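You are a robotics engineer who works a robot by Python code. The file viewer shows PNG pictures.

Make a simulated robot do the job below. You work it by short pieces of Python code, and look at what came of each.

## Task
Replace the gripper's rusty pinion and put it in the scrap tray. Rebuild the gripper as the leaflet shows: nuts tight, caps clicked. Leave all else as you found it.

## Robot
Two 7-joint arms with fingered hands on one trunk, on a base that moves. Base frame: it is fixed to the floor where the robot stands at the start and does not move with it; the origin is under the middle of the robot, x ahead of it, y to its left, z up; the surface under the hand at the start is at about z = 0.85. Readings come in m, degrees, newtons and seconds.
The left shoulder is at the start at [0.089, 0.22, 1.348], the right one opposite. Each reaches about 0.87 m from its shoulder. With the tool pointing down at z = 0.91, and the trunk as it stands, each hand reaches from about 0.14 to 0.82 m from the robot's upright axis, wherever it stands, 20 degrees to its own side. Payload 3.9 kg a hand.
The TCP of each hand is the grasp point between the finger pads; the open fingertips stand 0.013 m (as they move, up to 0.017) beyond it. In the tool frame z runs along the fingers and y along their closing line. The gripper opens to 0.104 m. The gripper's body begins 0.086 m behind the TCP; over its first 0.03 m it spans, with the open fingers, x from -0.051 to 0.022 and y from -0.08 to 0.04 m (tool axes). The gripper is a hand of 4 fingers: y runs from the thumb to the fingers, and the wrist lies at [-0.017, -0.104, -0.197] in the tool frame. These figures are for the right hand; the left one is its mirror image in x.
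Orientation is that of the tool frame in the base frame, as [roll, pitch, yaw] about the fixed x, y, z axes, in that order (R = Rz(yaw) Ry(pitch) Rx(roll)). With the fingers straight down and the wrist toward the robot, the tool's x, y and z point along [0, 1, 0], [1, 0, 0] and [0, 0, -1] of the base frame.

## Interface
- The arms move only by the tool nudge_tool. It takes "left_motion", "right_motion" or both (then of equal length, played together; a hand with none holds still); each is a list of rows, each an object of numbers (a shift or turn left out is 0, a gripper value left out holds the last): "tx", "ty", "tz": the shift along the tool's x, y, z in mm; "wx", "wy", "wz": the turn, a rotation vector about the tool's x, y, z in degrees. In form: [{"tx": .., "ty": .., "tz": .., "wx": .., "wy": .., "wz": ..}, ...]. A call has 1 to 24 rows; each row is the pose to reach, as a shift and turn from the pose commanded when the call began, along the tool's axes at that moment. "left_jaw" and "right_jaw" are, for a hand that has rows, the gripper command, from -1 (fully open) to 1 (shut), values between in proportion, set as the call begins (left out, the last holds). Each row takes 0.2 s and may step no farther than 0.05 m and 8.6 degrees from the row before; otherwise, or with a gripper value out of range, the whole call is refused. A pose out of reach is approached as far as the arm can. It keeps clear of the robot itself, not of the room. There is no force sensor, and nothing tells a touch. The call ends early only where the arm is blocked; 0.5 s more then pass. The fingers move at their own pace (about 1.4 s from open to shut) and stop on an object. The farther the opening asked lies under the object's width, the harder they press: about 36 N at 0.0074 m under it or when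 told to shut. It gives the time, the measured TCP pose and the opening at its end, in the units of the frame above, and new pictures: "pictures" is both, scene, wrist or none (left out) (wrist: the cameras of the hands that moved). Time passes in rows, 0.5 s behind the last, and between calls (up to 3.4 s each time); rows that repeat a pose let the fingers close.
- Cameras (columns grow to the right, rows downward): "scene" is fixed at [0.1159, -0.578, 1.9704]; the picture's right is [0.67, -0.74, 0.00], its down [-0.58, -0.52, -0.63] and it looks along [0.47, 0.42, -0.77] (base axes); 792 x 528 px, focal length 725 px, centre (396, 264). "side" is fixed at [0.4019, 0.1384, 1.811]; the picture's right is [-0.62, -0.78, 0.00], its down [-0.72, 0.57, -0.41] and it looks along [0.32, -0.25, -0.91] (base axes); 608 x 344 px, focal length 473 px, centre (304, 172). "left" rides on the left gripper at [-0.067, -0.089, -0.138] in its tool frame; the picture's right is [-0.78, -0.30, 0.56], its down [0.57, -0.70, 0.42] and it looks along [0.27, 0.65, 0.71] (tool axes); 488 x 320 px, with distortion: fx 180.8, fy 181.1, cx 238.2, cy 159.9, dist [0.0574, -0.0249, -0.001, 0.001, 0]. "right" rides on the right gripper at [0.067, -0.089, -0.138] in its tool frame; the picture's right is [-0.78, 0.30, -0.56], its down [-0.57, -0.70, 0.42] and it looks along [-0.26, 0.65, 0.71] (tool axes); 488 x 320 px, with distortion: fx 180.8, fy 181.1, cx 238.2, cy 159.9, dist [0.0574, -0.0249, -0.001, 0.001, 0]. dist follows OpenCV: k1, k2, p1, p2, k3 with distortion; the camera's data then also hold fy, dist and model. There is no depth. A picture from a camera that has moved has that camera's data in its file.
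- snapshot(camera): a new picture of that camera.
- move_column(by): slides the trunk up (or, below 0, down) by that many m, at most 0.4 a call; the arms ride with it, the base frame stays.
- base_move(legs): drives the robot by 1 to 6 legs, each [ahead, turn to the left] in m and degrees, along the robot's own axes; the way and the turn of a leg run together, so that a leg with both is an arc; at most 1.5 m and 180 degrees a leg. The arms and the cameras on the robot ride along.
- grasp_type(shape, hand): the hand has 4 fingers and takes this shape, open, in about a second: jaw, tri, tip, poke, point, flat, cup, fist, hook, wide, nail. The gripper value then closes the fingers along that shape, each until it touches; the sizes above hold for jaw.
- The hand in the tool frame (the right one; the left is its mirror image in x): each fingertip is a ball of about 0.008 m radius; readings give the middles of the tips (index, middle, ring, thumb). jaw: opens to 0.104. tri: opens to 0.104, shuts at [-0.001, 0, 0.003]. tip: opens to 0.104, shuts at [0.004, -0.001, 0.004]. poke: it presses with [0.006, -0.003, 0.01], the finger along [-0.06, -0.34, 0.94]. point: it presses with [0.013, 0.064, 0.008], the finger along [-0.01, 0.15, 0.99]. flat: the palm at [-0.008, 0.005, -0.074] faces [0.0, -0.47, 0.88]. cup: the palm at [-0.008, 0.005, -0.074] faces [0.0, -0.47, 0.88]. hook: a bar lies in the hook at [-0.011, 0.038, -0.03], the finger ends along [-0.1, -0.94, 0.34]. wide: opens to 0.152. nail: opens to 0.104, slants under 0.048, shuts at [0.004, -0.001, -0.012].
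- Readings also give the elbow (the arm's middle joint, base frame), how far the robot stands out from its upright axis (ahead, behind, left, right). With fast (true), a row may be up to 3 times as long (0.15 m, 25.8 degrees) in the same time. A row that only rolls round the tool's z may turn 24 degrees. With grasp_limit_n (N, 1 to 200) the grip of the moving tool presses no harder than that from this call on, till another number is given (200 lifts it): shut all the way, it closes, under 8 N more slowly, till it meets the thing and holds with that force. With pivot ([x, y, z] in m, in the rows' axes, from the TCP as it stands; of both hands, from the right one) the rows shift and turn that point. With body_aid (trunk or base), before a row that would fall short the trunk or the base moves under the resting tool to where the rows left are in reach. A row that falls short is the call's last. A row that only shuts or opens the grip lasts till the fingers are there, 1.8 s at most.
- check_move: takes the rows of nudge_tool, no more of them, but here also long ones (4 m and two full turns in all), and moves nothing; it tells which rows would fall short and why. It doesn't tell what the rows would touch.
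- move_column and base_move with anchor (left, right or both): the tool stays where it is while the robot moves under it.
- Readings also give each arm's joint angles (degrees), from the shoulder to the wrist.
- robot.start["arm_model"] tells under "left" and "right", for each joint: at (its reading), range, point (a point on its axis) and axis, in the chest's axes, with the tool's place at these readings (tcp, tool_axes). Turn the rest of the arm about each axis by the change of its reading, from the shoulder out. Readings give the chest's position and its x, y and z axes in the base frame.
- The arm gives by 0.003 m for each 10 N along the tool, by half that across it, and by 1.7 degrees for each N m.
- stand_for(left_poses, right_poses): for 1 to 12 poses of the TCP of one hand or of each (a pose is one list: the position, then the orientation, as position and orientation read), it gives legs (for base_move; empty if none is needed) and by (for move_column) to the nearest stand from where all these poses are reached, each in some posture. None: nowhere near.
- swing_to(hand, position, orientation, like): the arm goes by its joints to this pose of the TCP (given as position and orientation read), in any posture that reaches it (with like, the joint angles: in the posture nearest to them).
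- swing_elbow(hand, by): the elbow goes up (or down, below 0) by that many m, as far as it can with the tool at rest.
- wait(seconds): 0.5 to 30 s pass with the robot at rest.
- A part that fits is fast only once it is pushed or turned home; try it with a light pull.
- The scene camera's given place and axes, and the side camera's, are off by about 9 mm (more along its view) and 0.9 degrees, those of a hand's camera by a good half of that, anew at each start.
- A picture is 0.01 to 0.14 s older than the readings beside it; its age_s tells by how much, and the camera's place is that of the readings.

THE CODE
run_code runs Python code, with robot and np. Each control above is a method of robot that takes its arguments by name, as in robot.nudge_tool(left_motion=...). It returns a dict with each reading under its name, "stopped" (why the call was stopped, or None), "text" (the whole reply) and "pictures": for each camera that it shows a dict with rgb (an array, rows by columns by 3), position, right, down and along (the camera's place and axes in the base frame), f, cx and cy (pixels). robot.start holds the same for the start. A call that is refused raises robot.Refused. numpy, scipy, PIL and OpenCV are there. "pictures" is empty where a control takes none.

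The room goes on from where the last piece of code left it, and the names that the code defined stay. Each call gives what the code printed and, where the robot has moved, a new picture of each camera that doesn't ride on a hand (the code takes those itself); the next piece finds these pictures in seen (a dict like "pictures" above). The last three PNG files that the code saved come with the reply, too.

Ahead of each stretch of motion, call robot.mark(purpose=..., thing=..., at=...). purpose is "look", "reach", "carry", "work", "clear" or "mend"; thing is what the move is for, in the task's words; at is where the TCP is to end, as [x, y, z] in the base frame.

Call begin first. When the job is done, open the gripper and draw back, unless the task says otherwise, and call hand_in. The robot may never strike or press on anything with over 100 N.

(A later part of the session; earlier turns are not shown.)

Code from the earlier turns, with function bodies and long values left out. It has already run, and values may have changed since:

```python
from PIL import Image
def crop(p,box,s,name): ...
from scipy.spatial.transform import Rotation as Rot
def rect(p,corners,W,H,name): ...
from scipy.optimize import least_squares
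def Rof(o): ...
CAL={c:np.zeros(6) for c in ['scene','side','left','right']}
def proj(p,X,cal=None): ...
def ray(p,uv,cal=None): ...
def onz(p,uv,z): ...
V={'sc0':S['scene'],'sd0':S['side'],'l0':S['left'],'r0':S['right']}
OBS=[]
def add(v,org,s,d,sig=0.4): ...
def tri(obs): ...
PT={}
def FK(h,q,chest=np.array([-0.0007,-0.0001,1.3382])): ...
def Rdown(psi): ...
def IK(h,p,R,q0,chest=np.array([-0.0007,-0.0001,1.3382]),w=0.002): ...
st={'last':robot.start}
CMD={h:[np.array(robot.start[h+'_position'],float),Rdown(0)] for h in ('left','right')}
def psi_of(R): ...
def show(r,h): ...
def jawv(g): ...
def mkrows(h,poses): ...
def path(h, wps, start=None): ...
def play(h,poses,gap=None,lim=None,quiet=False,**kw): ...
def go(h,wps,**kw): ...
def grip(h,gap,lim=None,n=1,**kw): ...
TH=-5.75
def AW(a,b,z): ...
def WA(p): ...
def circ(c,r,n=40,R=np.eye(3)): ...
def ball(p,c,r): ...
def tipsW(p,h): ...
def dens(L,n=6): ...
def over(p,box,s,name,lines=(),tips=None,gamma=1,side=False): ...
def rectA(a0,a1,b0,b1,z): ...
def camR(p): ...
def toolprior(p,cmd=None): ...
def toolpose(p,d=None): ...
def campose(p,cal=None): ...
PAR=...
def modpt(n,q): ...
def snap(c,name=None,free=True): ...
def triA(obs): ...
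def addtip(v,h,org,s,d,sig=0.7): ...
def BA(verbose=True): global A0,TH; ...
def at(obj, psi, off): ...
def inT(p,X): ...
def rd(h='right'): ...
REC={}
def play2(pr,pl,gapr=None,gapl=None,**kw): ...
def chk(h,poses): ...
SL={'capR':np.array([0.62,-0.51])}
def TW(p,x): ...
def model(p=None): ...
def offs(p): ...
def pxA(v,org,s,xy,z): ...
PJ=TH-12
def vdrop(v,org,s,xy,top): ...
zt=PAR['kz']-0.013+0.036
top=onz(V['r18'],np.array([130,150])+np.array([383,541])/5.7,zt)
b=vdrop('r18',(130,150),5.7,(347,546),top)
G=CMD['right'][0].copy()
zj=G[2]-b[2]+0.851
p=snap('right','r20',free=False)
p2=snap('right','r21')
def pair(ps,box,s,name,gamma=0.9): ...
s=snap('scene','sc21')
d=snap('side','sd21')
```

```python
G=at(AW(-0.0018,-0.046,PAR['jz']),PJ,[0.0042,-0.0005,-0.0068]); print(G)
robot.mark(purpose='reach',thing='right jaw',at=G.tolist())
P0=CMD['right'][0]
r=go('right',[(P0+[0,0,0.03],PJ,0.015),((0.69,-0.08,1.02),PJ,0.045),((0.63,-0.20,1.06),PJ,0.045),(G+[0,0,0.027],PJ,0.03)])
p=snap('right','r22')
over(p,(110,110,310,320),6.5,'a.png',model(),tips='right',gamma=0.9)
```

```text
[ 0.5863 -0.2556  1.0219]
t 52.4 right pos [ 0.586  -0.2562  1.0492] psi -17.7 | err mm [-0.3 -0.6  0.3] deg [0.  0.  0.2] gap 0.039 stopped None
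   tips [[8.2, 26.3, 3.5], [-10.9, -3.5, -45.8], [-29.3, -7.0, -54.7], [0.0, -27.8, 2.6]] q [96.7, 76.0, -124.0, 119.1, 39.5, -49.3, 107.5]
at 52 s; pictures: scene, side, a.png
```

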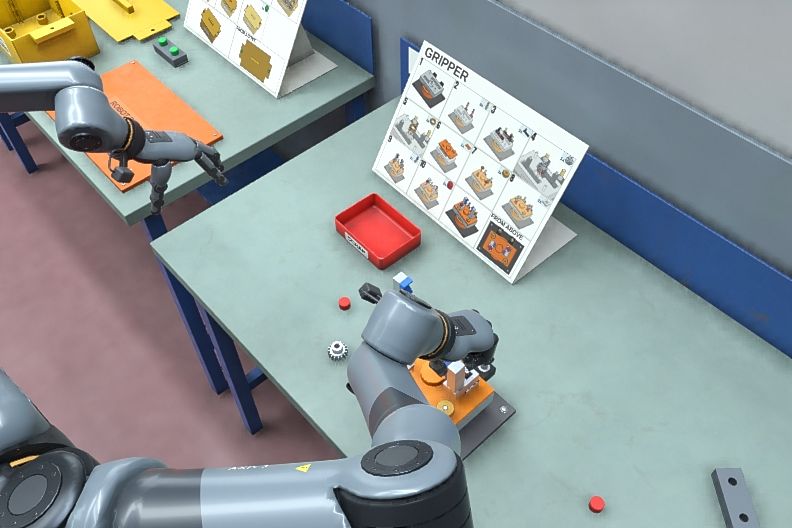

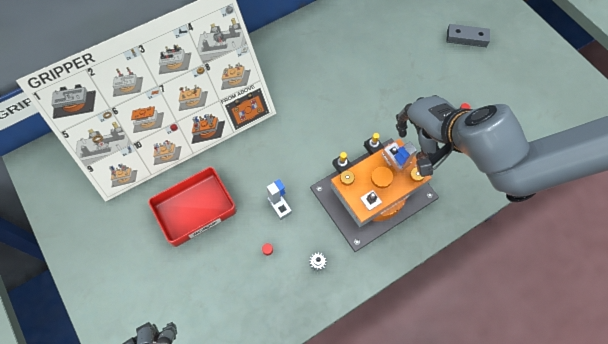

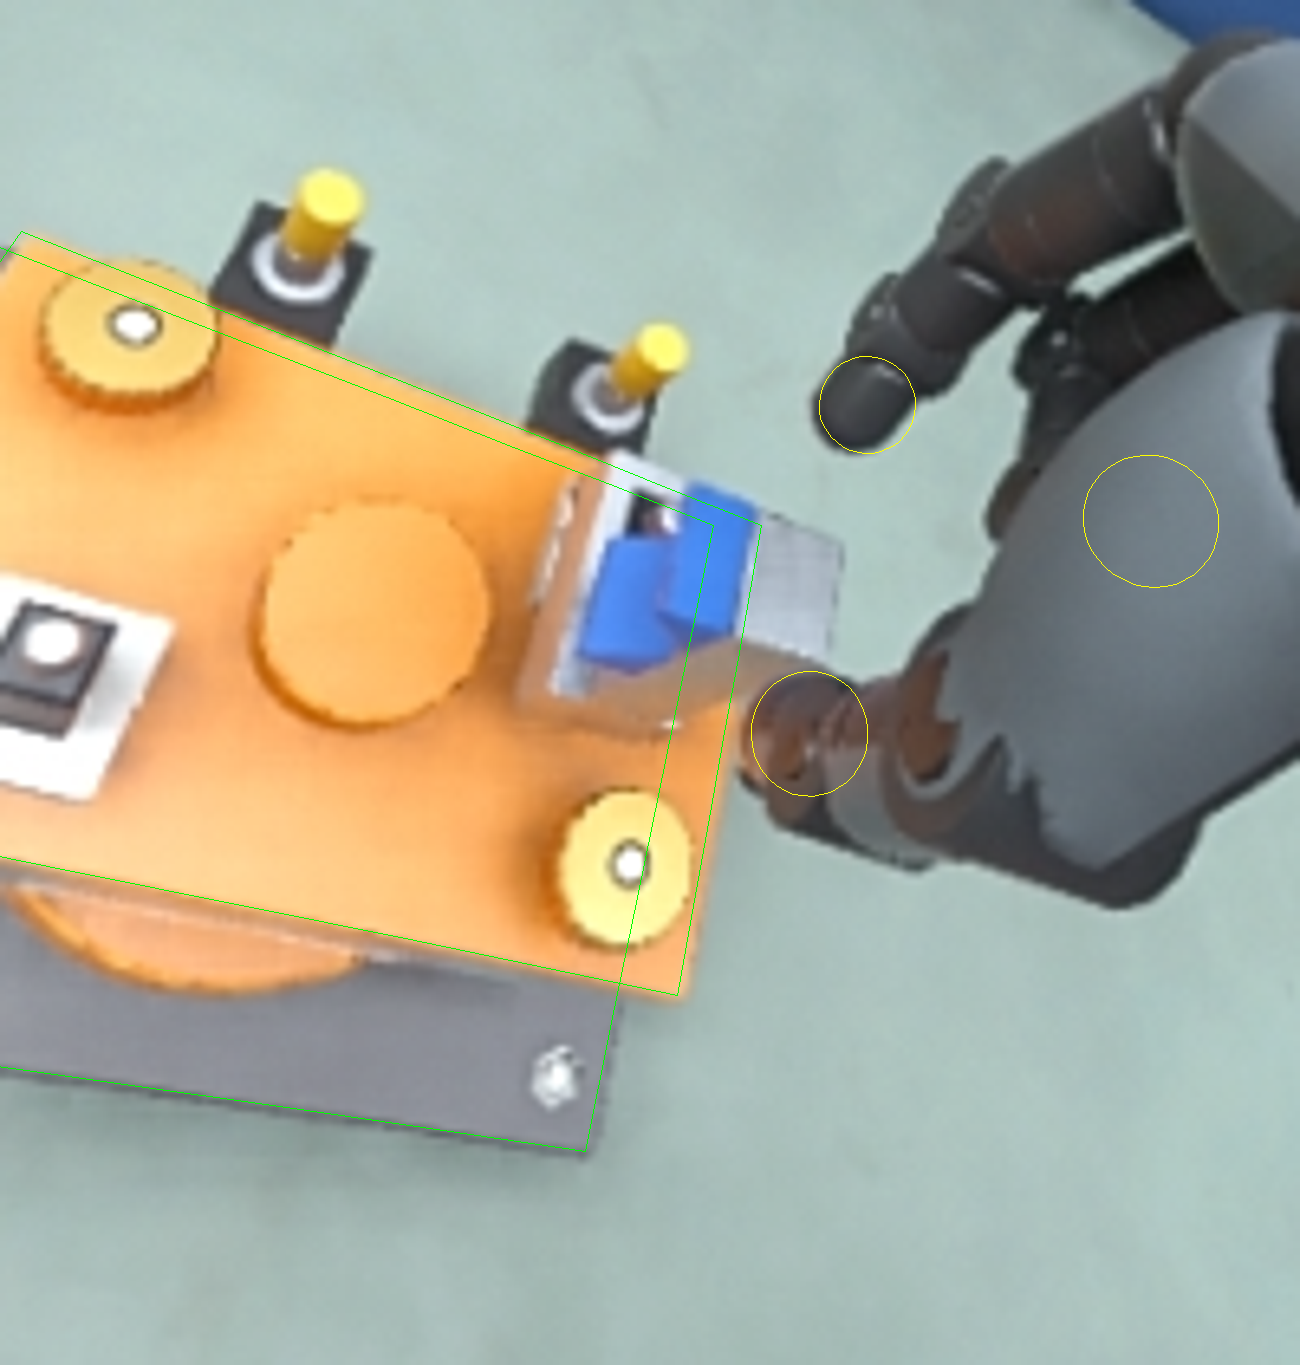

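```python
add('r22',(110,110),6.5,dict(cFL=(20,233),cNR=(682,998),bNR=(588,1152),tNR=(556,1076),nutL=(134,324),nutR=(629,863),sL=(331,198),sR=(661,350)),0.4)
def fitview(v):
    p=V[v]; ol=[o for o in OBS if o[0]==v and o[1] in PT]
    f=lambda d:np.concatenate([((proj(p,np.array([PT[o[1]] for o in ol]),np.concatenate([CAL[p['cam']],d]))-np.array([o[2] for o in ol]))/np.array([o[3] for o in ol])[:,None]).ravel(),d/np.array([.0006]*3+[.0015]*3)])
    s=least_squares(f,np.zeros(6),x_scale=0.001,loss='soft_l1'); p['d']=s.x; print(v,'d',np.round(s.x[:3]*1000,1),np.round(np.degrees(s.x[3:]),2),'rms %.2f'%np.sqrt(np.mean(s.fun**2)))
fitview('r22')
for xy in[(757,507),(846,542),(733,633),(829,661),(690,481),(662,611)]: print(pxA('r22',(110,110),6.5,xy,PAR['jz']))
for xy in[(611,450),(550,693),(634,487)]: print('foot',pxA('r22',(110,110),6.5,xy,PAR['kz']-0.013))
print(offs(V['r22']))
crop(V['r22'],(80,180,150,250),14,'a.png')
```

```text
r22 d [0.3 0.9 0.1] [ 0.02 -0.02 -0.02] rms 0.73
[   9.1  -39.  1028.7]
[   9.3  -56.9 1028.7]
[ -12.6  -38.8 1028.7]
[ -11.6  -56.6 1028.7]
[   8.8  -26.3 1028.7]
[ -13.1  -26.5 1028.7]
foot [ 39.6 -30.7 971.3]
foot [-12.  -31.7 971.3]
foot [ 33.5 -37.7 971.3]
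[-0.0001  0.001   0.    ]
at 52 s; pictures: a.png
```

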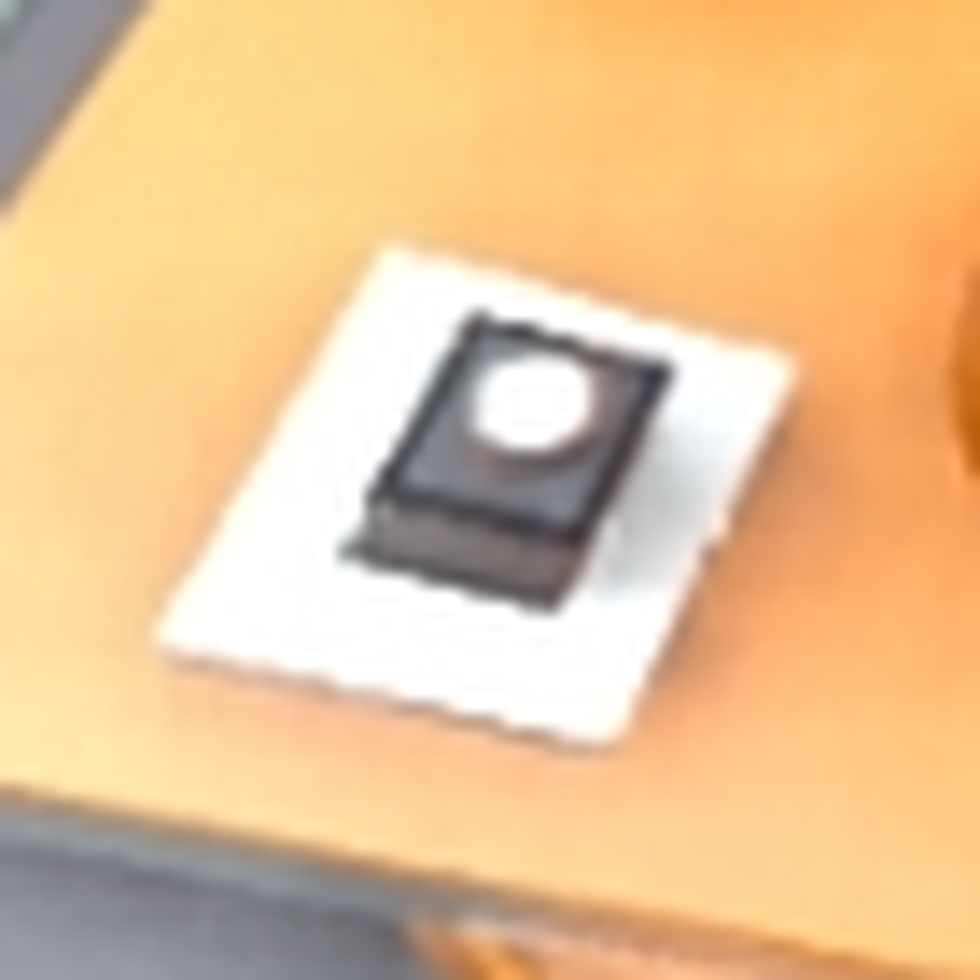

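```python
G=at(AW(-0.0015,-0.0465,PAR['jz']),PJ,[0.0042,-0.001,-0.0068]); G[:2]-=0.5*offs(V['r22'])[:2]; print(G)
r=go('right',[(G+[0,0,0.012],PJ,0.008),(G,PJ,0.006)])
p0=snap('right','r23')
r=grip('right',0,lim=10)
p=snap('right','r24',free=False)
assert 0.014<r['right_finger_gap']<0.023
REC['jawR_on']=(CMD['right'][0].copy(),CMD['right'][1].copy())
robot.mark(purpose='work',thing='right jaw',at=(G+[0,0,0.036]).tolist())
r=go('right',[(G+[0,0,0.021],None,0.003),(G+[0,0,0.036],None,0.005)])
p2=snap('right','r25')
pair([p0,p,p2],(180,150,270,250),7,'a.png')
```

```text
[ 0.5871 -0.2568  1.0219]
t 53.6 right pos [ 0.587  -0.2563  1.0222] psi -17.7 | err mm [-0.1  0.5  0.3] deg [0.  0.  0.2] gap 0.039 stopped None
   tips [[8.2, 26.3, 3.5], [-10.9, -3.5, -45.8], [-29.3, -7.0, -54.7], [0.0, -27.8, 2.6]] q [92.6, 73.7, -123.6, 116.4, 35.8, -48.1, 110.3]
t 55.5 right pos [ 0.5869 -0.2565  1.0225] psi -17.8 | err mm [-0.2  0.3  0.6] deg [0.1 0.1 0.1] gap 0.0175 stopped None
   tips [[8.1, 13.6, 4.1], [-10.4, -4.3, -52.5], [-29.7, -7.2, -60.6], [-1.0, -18.2, 3.1]] q [92.6, 73.7, -123.5, 116.4, 35.8, -48.2, 110.4]
t 57.9 right pos [ 0.5869 -0.2572  1.0558] psi -17.8 | err mm [-0.2 -0.4 -2.1] deg [0.1 0.1 0.1] gap 0.0162 stopped None
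   tips [[8.1, 13.6, 4.1], [-10.7, -2.9, -57.1], [-29.6, -4.3, -64.6], [-1.0, -18.2, 3.1]] q [96.5, 77.0, -122.3, 119.5, 41.1, -50.1, 105.4]
at 58 s; pictures: scene, side, a.png
```

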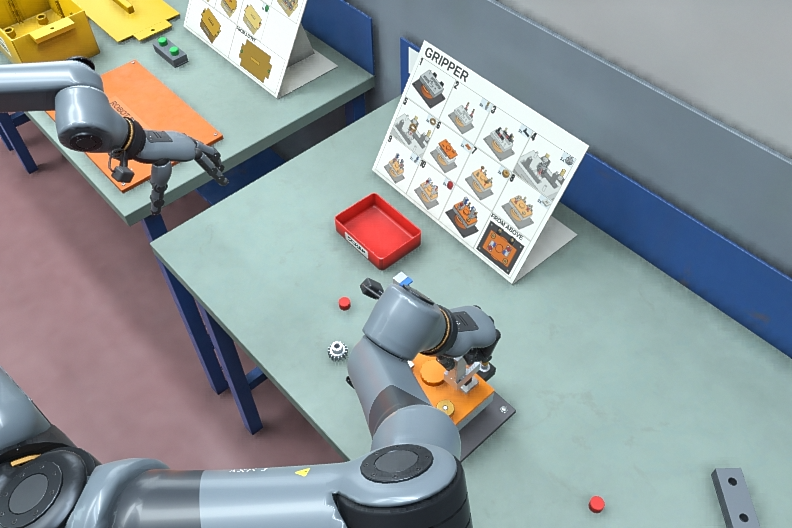

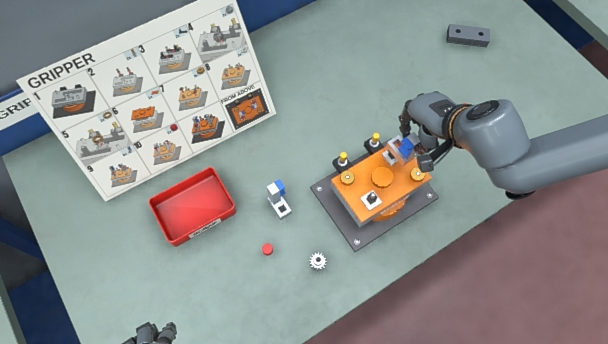

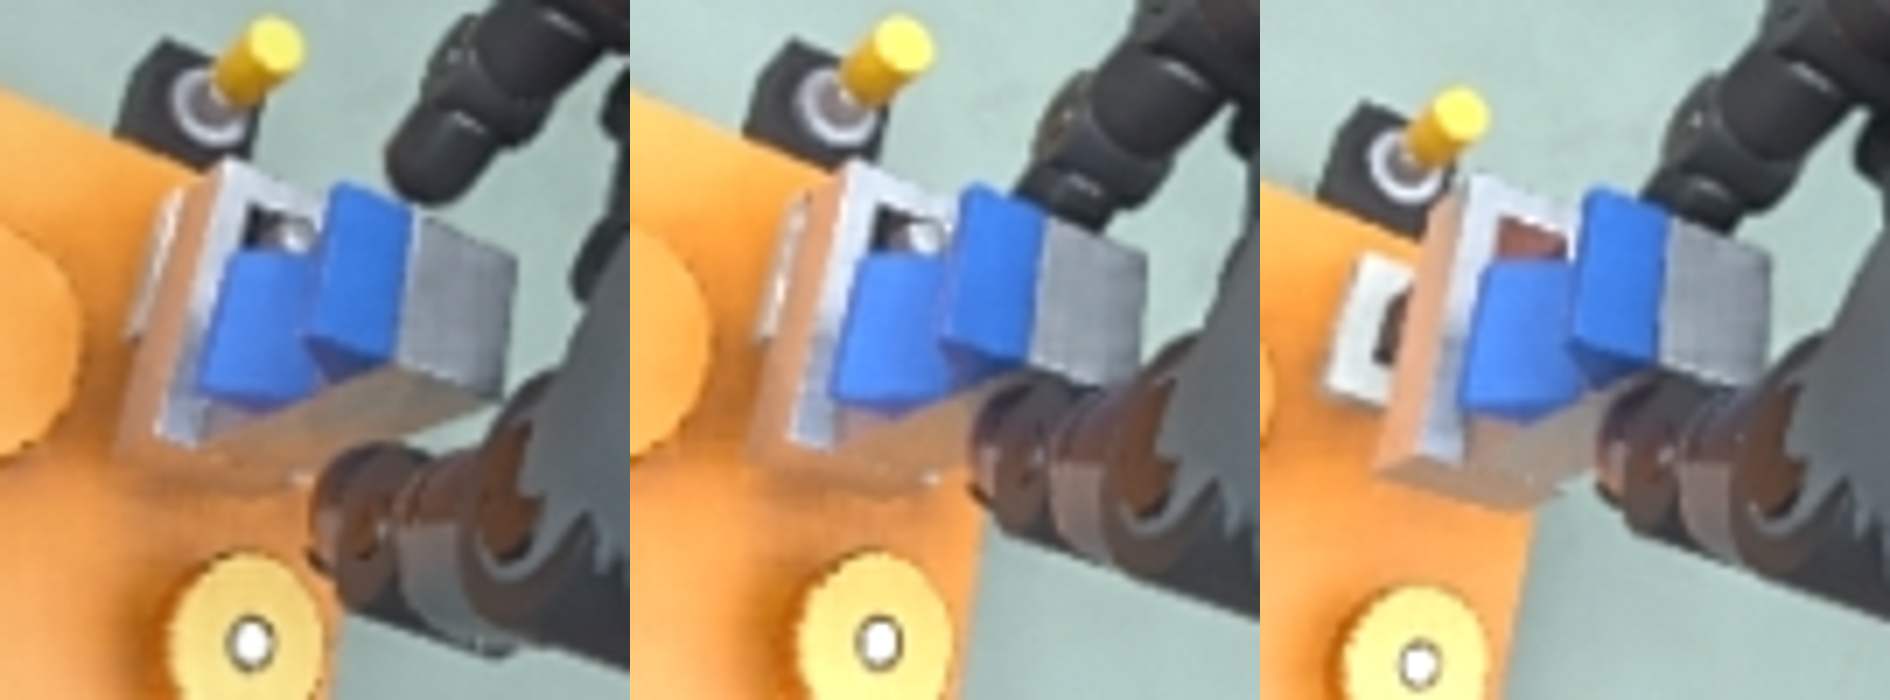

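```python
SL['jawR']=np.array([0.685,-0.41])
G=CMD['right'][0].copy()
robot.mark(purpose='carry',thing='right jaw',at=[*SL['jawR'],0.921])
r=go('right',[(G+[0.002,-0.012,0.006],None,0.013),((0.65,-0.365,1.05),None,0.03),((0.68,-0.405,0.99),None,0.03),((*SL['jawR'],0.932),None,0.022),((*SL['jawR'],0.924),None,0.004),((*SL['jawR'],0.921),None,0.0015)])
p=snap('right','r26',free=False)
pair([V['r24'],V['r25'],p],(180,150,270,250),7,'a.png')
```

```text
t 61.2 right pos [ 0.686  -0.4102  0.9222] psi -17.8 | err mm [ 1.  -0.2  1.2] deg [0.  0.1 0.1] gap 0.0163 stopped None
   tips [[8.1, 13.6, 4.1], [-10.7, -2.9, -57.1], [-29.6, -4.3, -64.6], [1.1, -19.4, 2.8]] q [73.3, 61.5, -118.6, 72.6, 45.9, -21.1, 92.3]
at 61 s; pictures: scene, side, a.png
```

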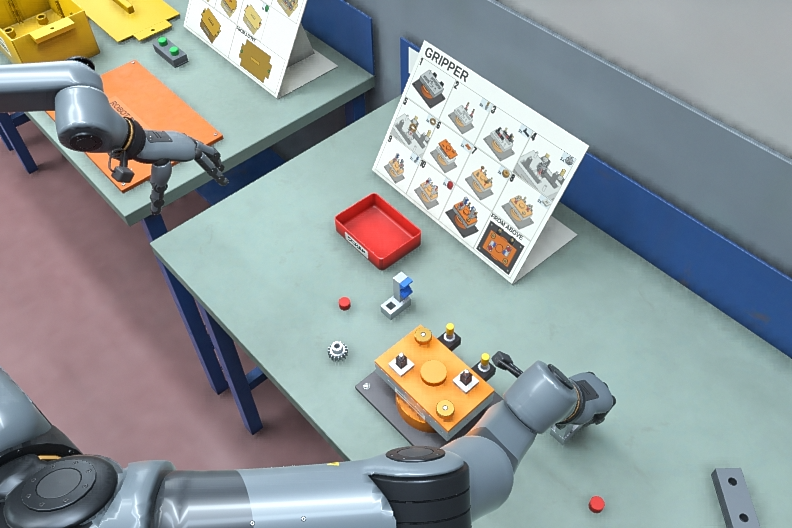

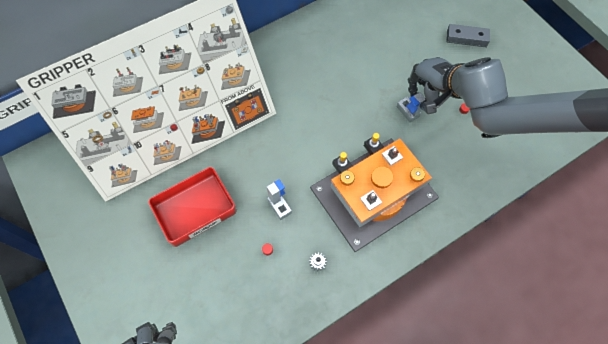

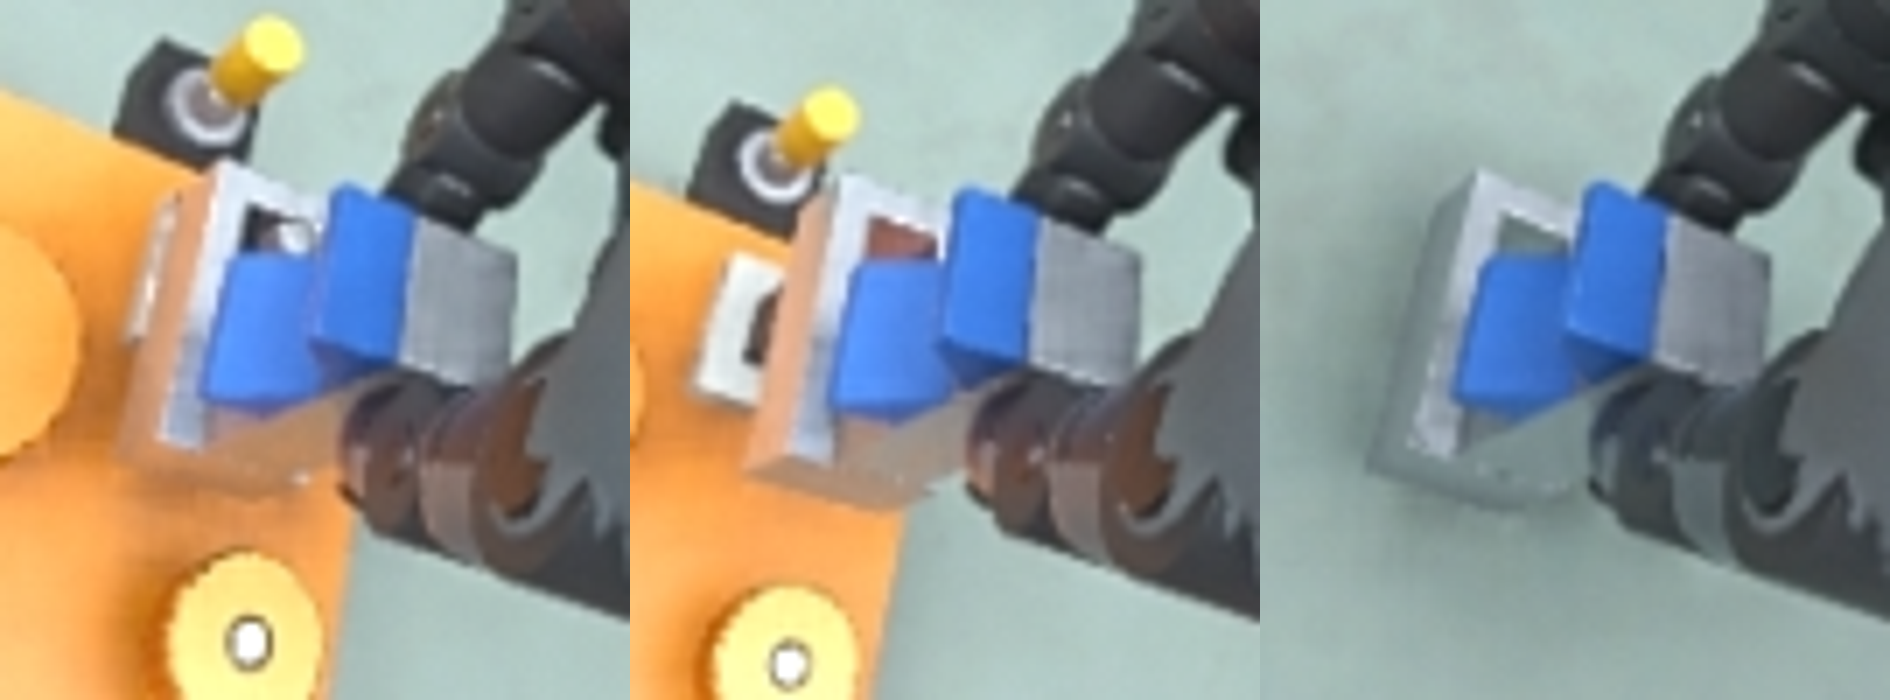

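```python
robot.mark(purpose='clear',thing='right jaw',at=[*SL['jawR'],0.96])
r=grip('right',0.044)
REC['jawR_tab']=(CMD['right'][0].copy(),CMD['right'][1].copy())
p=snap('right','r27')
pair([V['r24'],V['r26'],p],(180,150,270,250),7,'a.png')
s=snap('scene','sc27'); d=snap('side','sd27'); crop(s,(380,320,500,425),11,'b.png'); crop(d,(330,130,435,230),12,'c.png')
```

```text
t 62.8 right pos [ 0.6855 -0.4095  0.9203] psi -17.7 | err mm [ 0.5  0.5 -0.7] deg [0.  0.1 0.2] gap 0.0424 stopped None
   tips [[8.5, 29.5, 4.7], [-11.0, -3.0, -45.2], [-29.9, -6.8, -54.8], [0.5, -31.5, 2.3]] q [73.2, 61.3, -118.6, 72.4, 45.9, -21.1, 92.3]
at 63 s; pictures: scene, side, a.png, b.png, c.png
```

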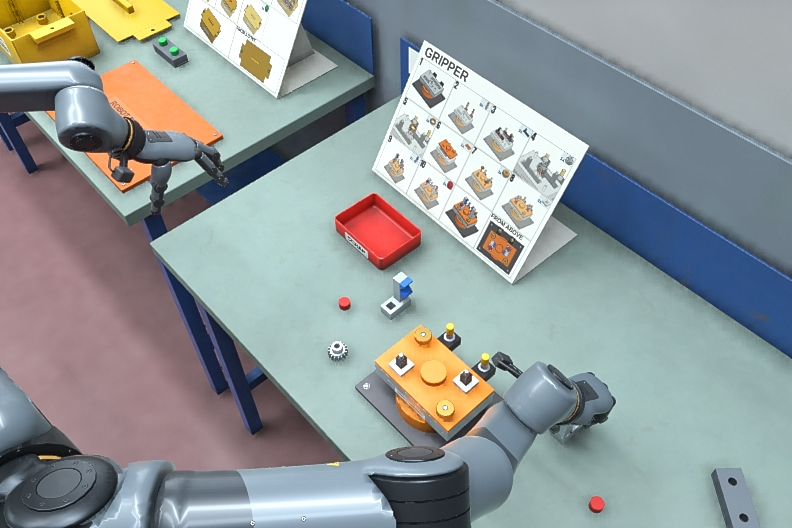

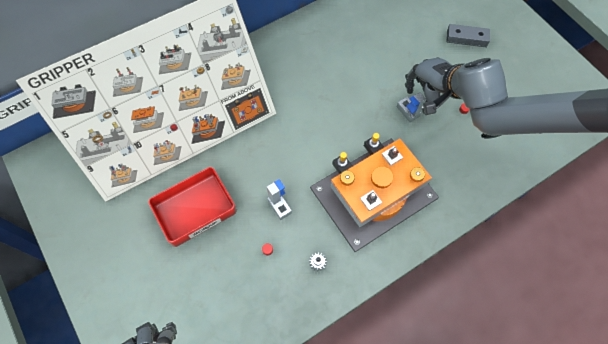

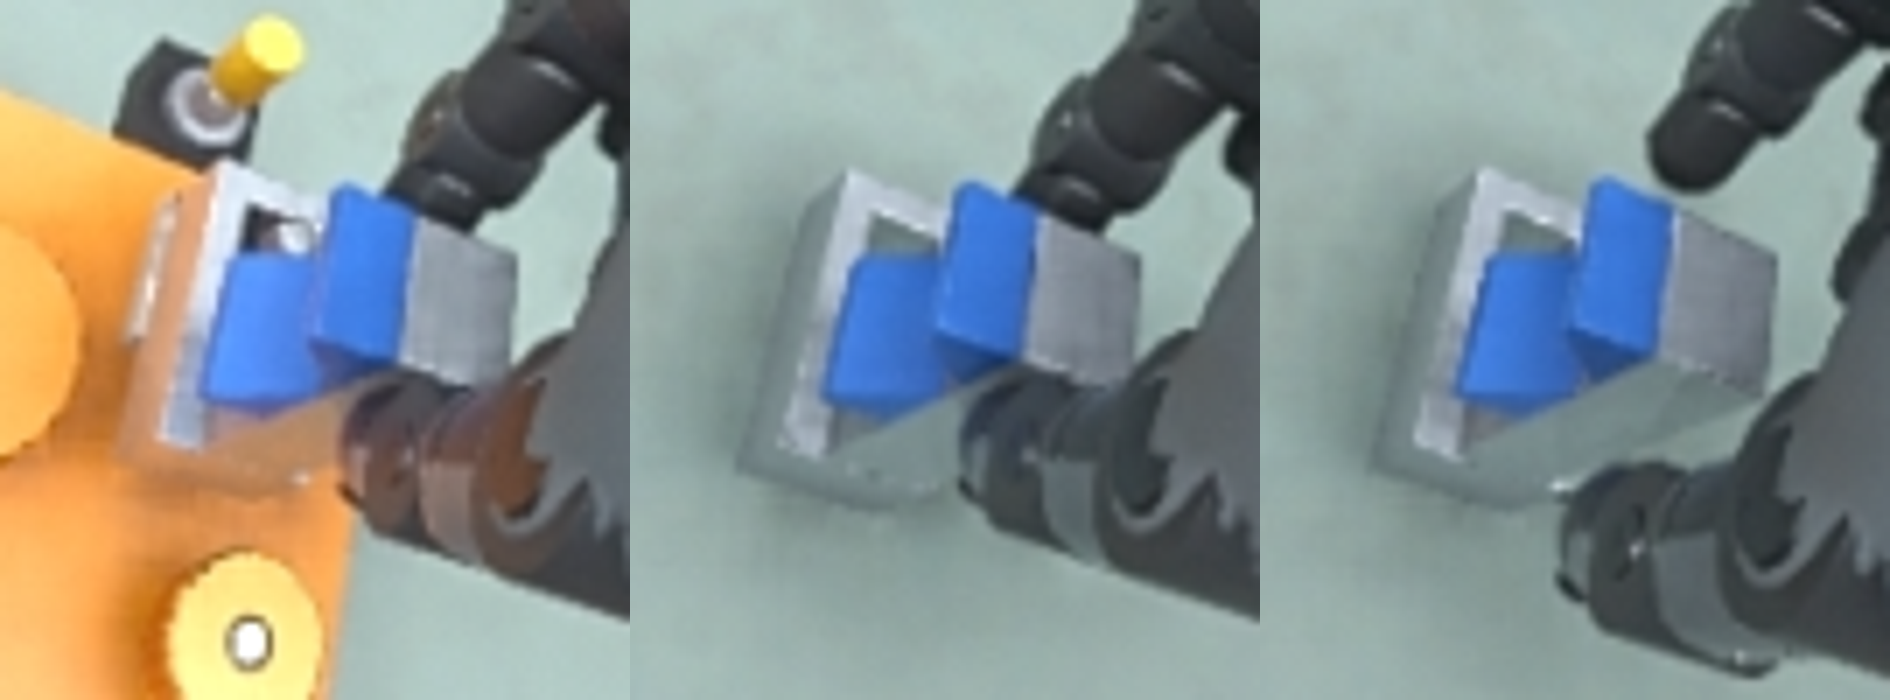

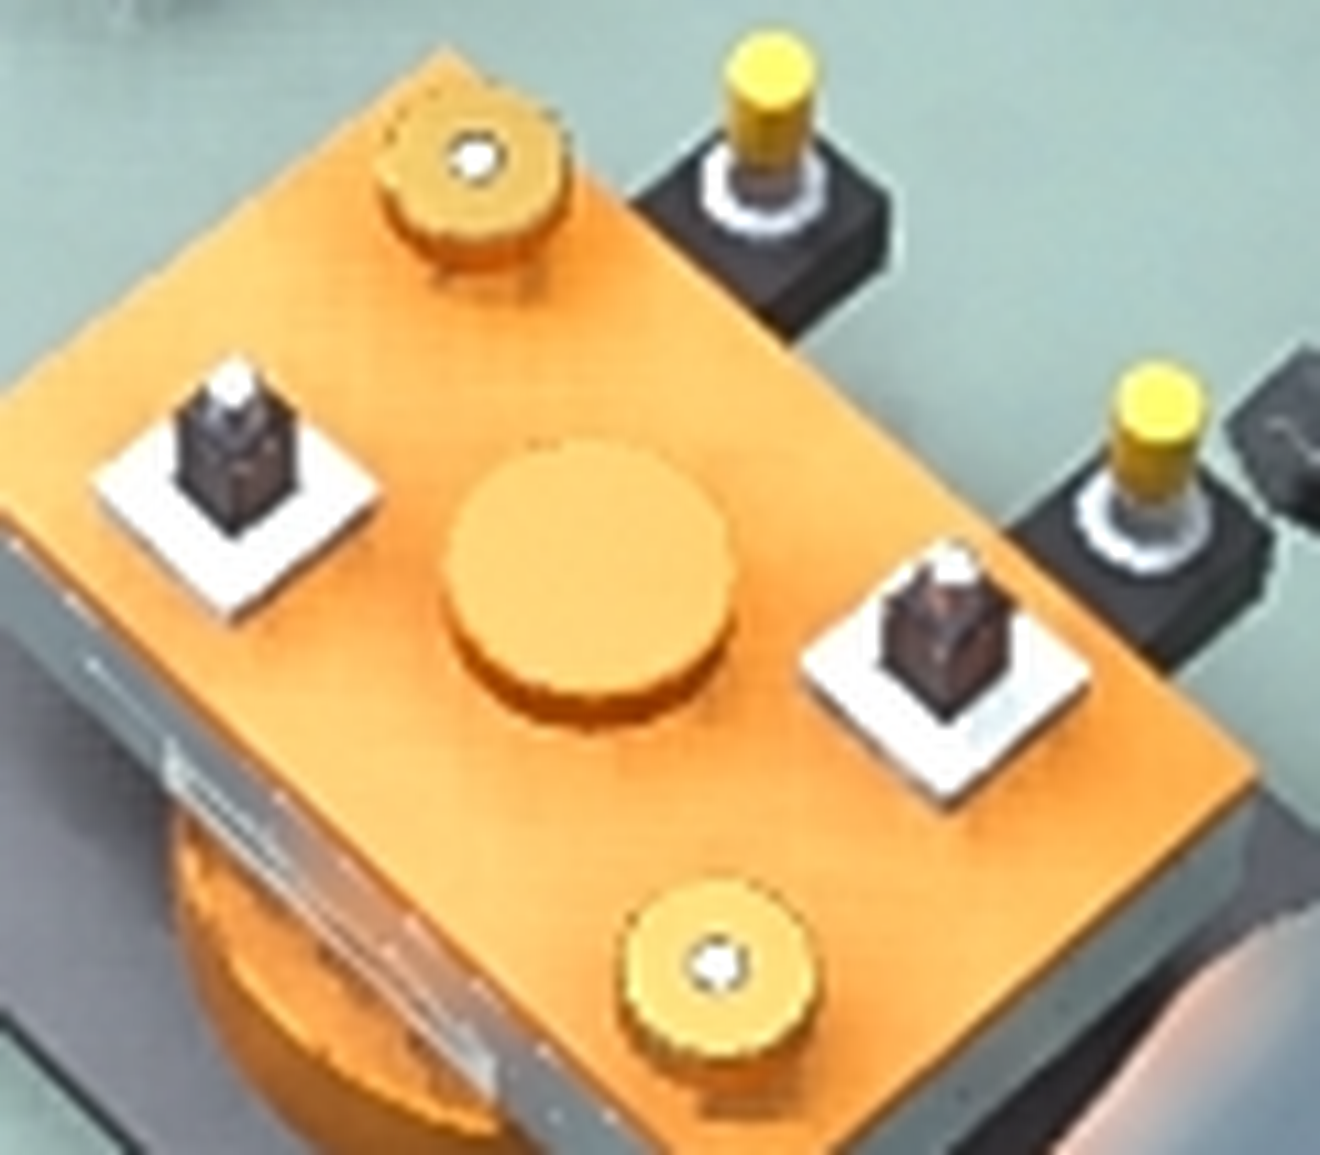

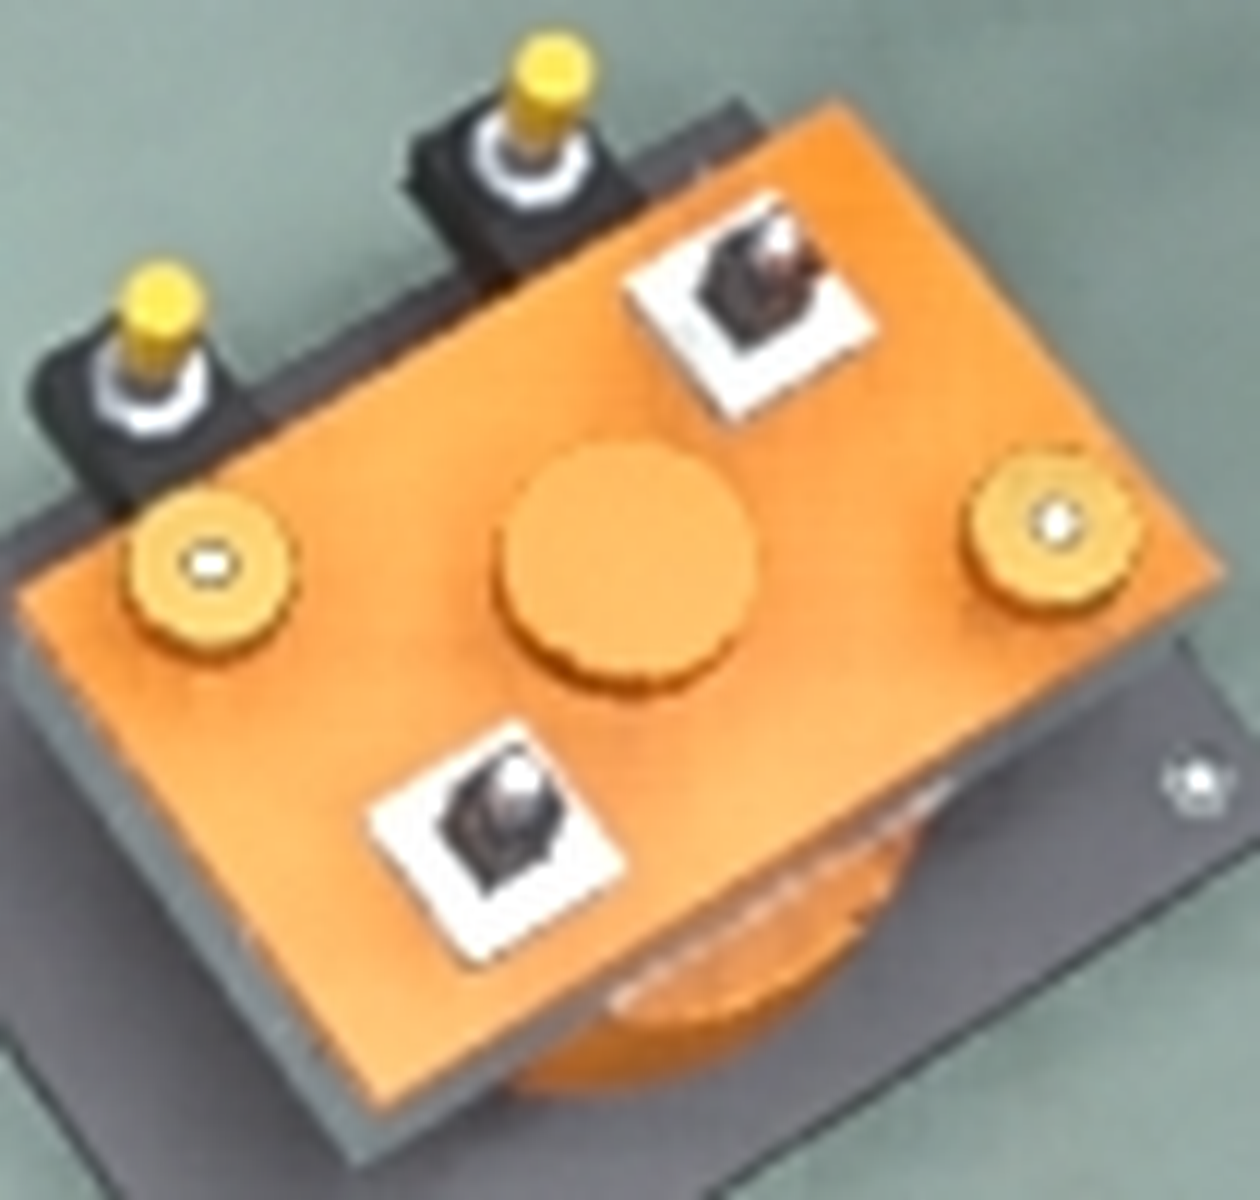

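```python
add('r18',(130,150),5.7,dict(bFL=(171,124),tFL=(198,177),tNR=(621,778),bNR=(652,836),cFL=(286,159),cNL=(120,601),cNR=(768,733),nutL=(380,232),nutR=(738,634),sL=(487,119)),0.4); fitview('r18')
sc=('sc27',(380,320),11); sd=('sd27',(330,130),12); r22=('r22',(80,180),14); r18=('r18',(130,150),5.7)
print('shL NL',triA([(*sc,(91,488)),(*sd,(478,970)),(*r22,(153,640)),(*r18,(263,568))]))
print('shL NR',triA([(*sc,(228,616)),(*sd,(628,866)),(*r22,(615,745)),(*r18,(394,601))]))
print('shL FR',triA([(*sc,(384,489)),(*sd,(516,717)),(*r22,(801,358))]))
print('shL FL',triA([(*sd,(362,818)),(*r22,(388,242)),(*r18,(308,427))]))
print('pinL',triA([(*sc,(232,382)),(*sd,(518,778)),(*r22,(531,403)),('r15',(110,90),6,(538,868))]))
print('pinR',triA([(*sc,(951,563)),(*sd,(778,234)),('r9',(110,90),6,(541,302))]))
print('shR NL',triA([(*sc,(797,661)),(*sd,(733,423))]),'NR',triA([(*sc,(946,800)),(*sd,(880,325))]))
print('boss',triA([(*sc,(589,567)),(*sd,(629,560)),('r22',(110,110),6.5,(375,607))]))
for xy in[(472,312),(676,368),(585,538),(366,500)]: print('post top',pxA(*r22,xy,0.9705))
for xy in[(338,555),(556,610)]: print('hole',pxA(*r22,xy,0.953))
print('nutL',triA([(*sc,(477,157)),(*sd,(209,563))]))
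pair([V['r0']],(125,65,185,125),20,'a.png',0.8)
pair([V['r1']],(185,145,245,195),22,'b.png',0.8)
```

```text
r18 d [ 0.3  0.5 -0.2] [ 0.04 -0.02  0.01] rms 0.55
shL NL [-42.3  61.1 947.4]
shL NR [-42.8  30.9 949.1]
shL FR [-12.1  30.9 949.2]
shL FL [-12.5  61.1 948.9]
pinL [-27.7  46.3 977.6]
pinR [ 26.9 -45.1 977.6]
shR NL [ 11.7 -30.5 949. ] NR [ 11.4 -61.2 949.8]
boss [ -0.2   0.2 951.5]
post top [-21.1  52.4 970.5]
post top [-21.   39.  970.5]
post top [-33.5  39.3 970.5]
post top [-34.5  52.4 970.5]
hole [-35.1  53.3 953. ]
hole [-35.3  38.8 953. ]
nutL [ 34.4  59.8 957.3]
at 63 s; pictures: a.png, b.png
```

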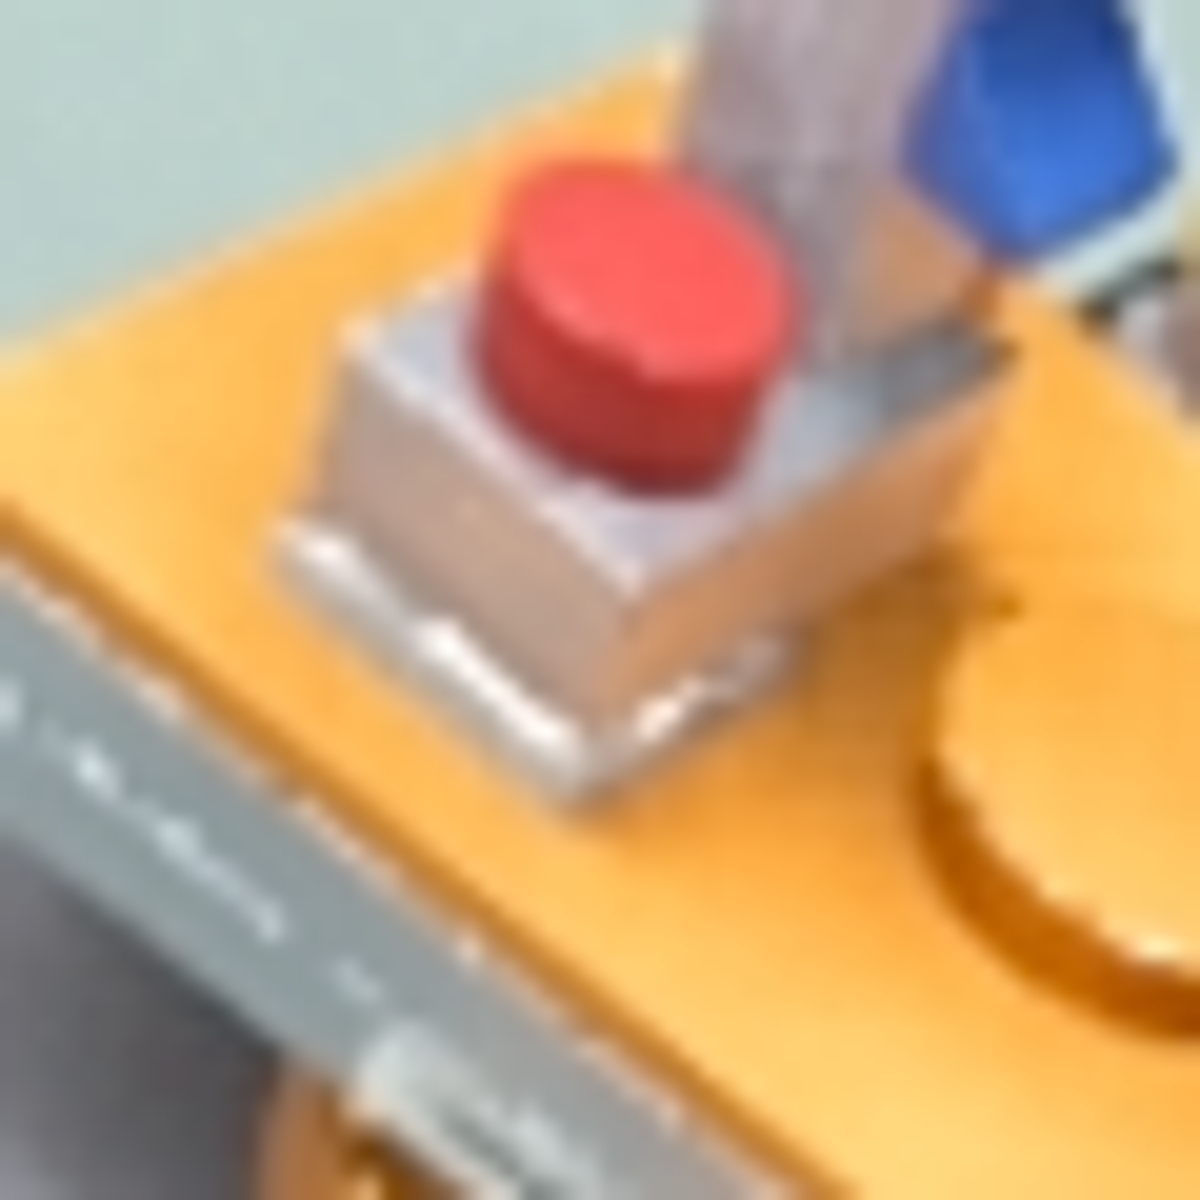

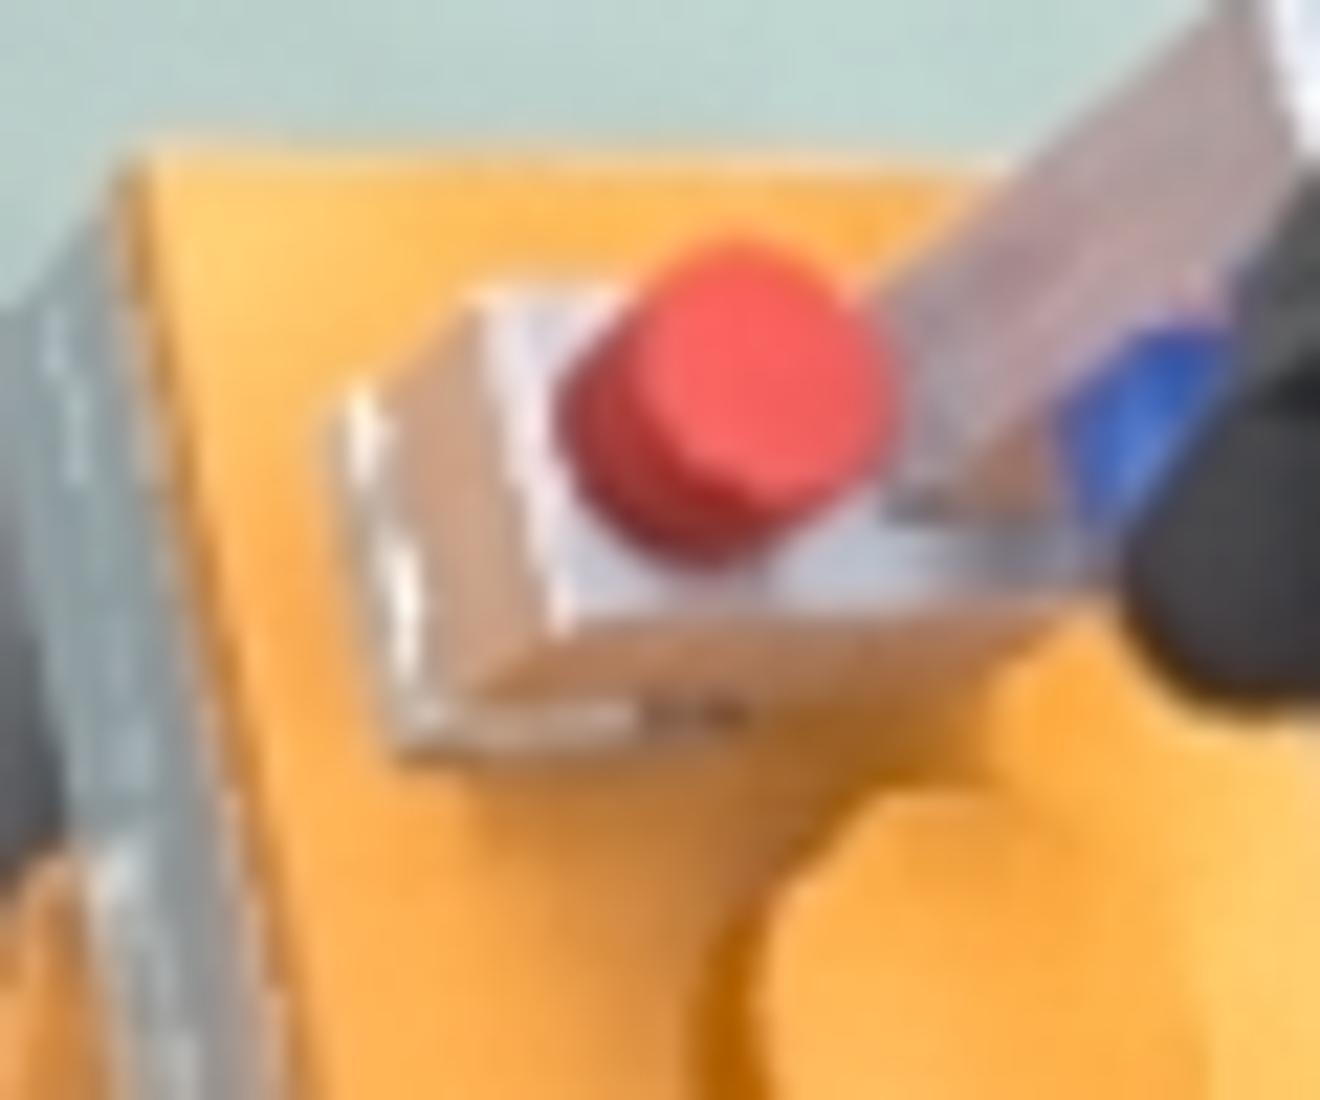

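```python
SHR=AW(0.0268,-0.0457,0.949); SHL=AW(-0.0274,0.046,0.949)
G=at(SHR,TH,[-0.001,-0.0013,0]); G[2]=0.9522
robot.mark(purpose='reach',thing='right shim',at=G.tolist())
P0=CMD['right'][0]
r=go('right',[(P0+[0,0,0.032],PJ,0.016),((0.66,-0.35,1.005),-13,0.04),((G[0],G[1],1.005),TH,0.035)])
r=robot.grasp_type(shape='tri',hand='right'); st['last']=r
r=go('right',[(G+[0,0,0.02],TH,0.008)],gap=0.041)
p=snap('right','r28')
def sq(c,w,th=None,R=None):
    R=Rot.from_euler('z',TH if th is None else th,degrees=True).as_matrix() if R is None else R
    return dens([np.array(c)+R@np.array([a*w/2,b*w/2,0]) for a,b in((1,1),(1,-1),(-1,-1),(-1,1),(1,1))])
over(p,(90,90,300,300),6.5,'a.png',model()+[sq(SHR,0.030),sq(SHL,0.030)],tips='right',gamma=0.9)
```

```text
t 65.1 right pos [ 0.6163 -0.2524  1.0037] psi -5.9 | err mm [-0.7  0.8 -1.3] deg [-0.1 -0.2 -0. ] gap 0.0428 stopped None
   tips [[8.5, 29.5, 4.7], [-11.0, -3.0, -45.2], [-30.2, -7.1, -53.3], [0.5, -31.5, 2.3]] q [86.1, 71.8, -117.9, 108.4, 34.8, -38.5, 97.7]
t 67.6 right pos [ 0.6179 -0.2534  0.9711] psi -5.9 | err mm [ 0.9 -0.2 -1.1] deg [-0.1 -0.1 -0. ] gap 0.0422 stopped None
   tips [[9.3, 29.1, 3.3], [-11.3, 28.7, 4.5], [-30.2, -7.1, -53.3], [-0.2, -29.6, 2.9]] q [82.0, 68.6, -117.9, 104.3, 30.1, -36.7, 101.7]
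at 68 s; pictures: scene, side, a.png
```

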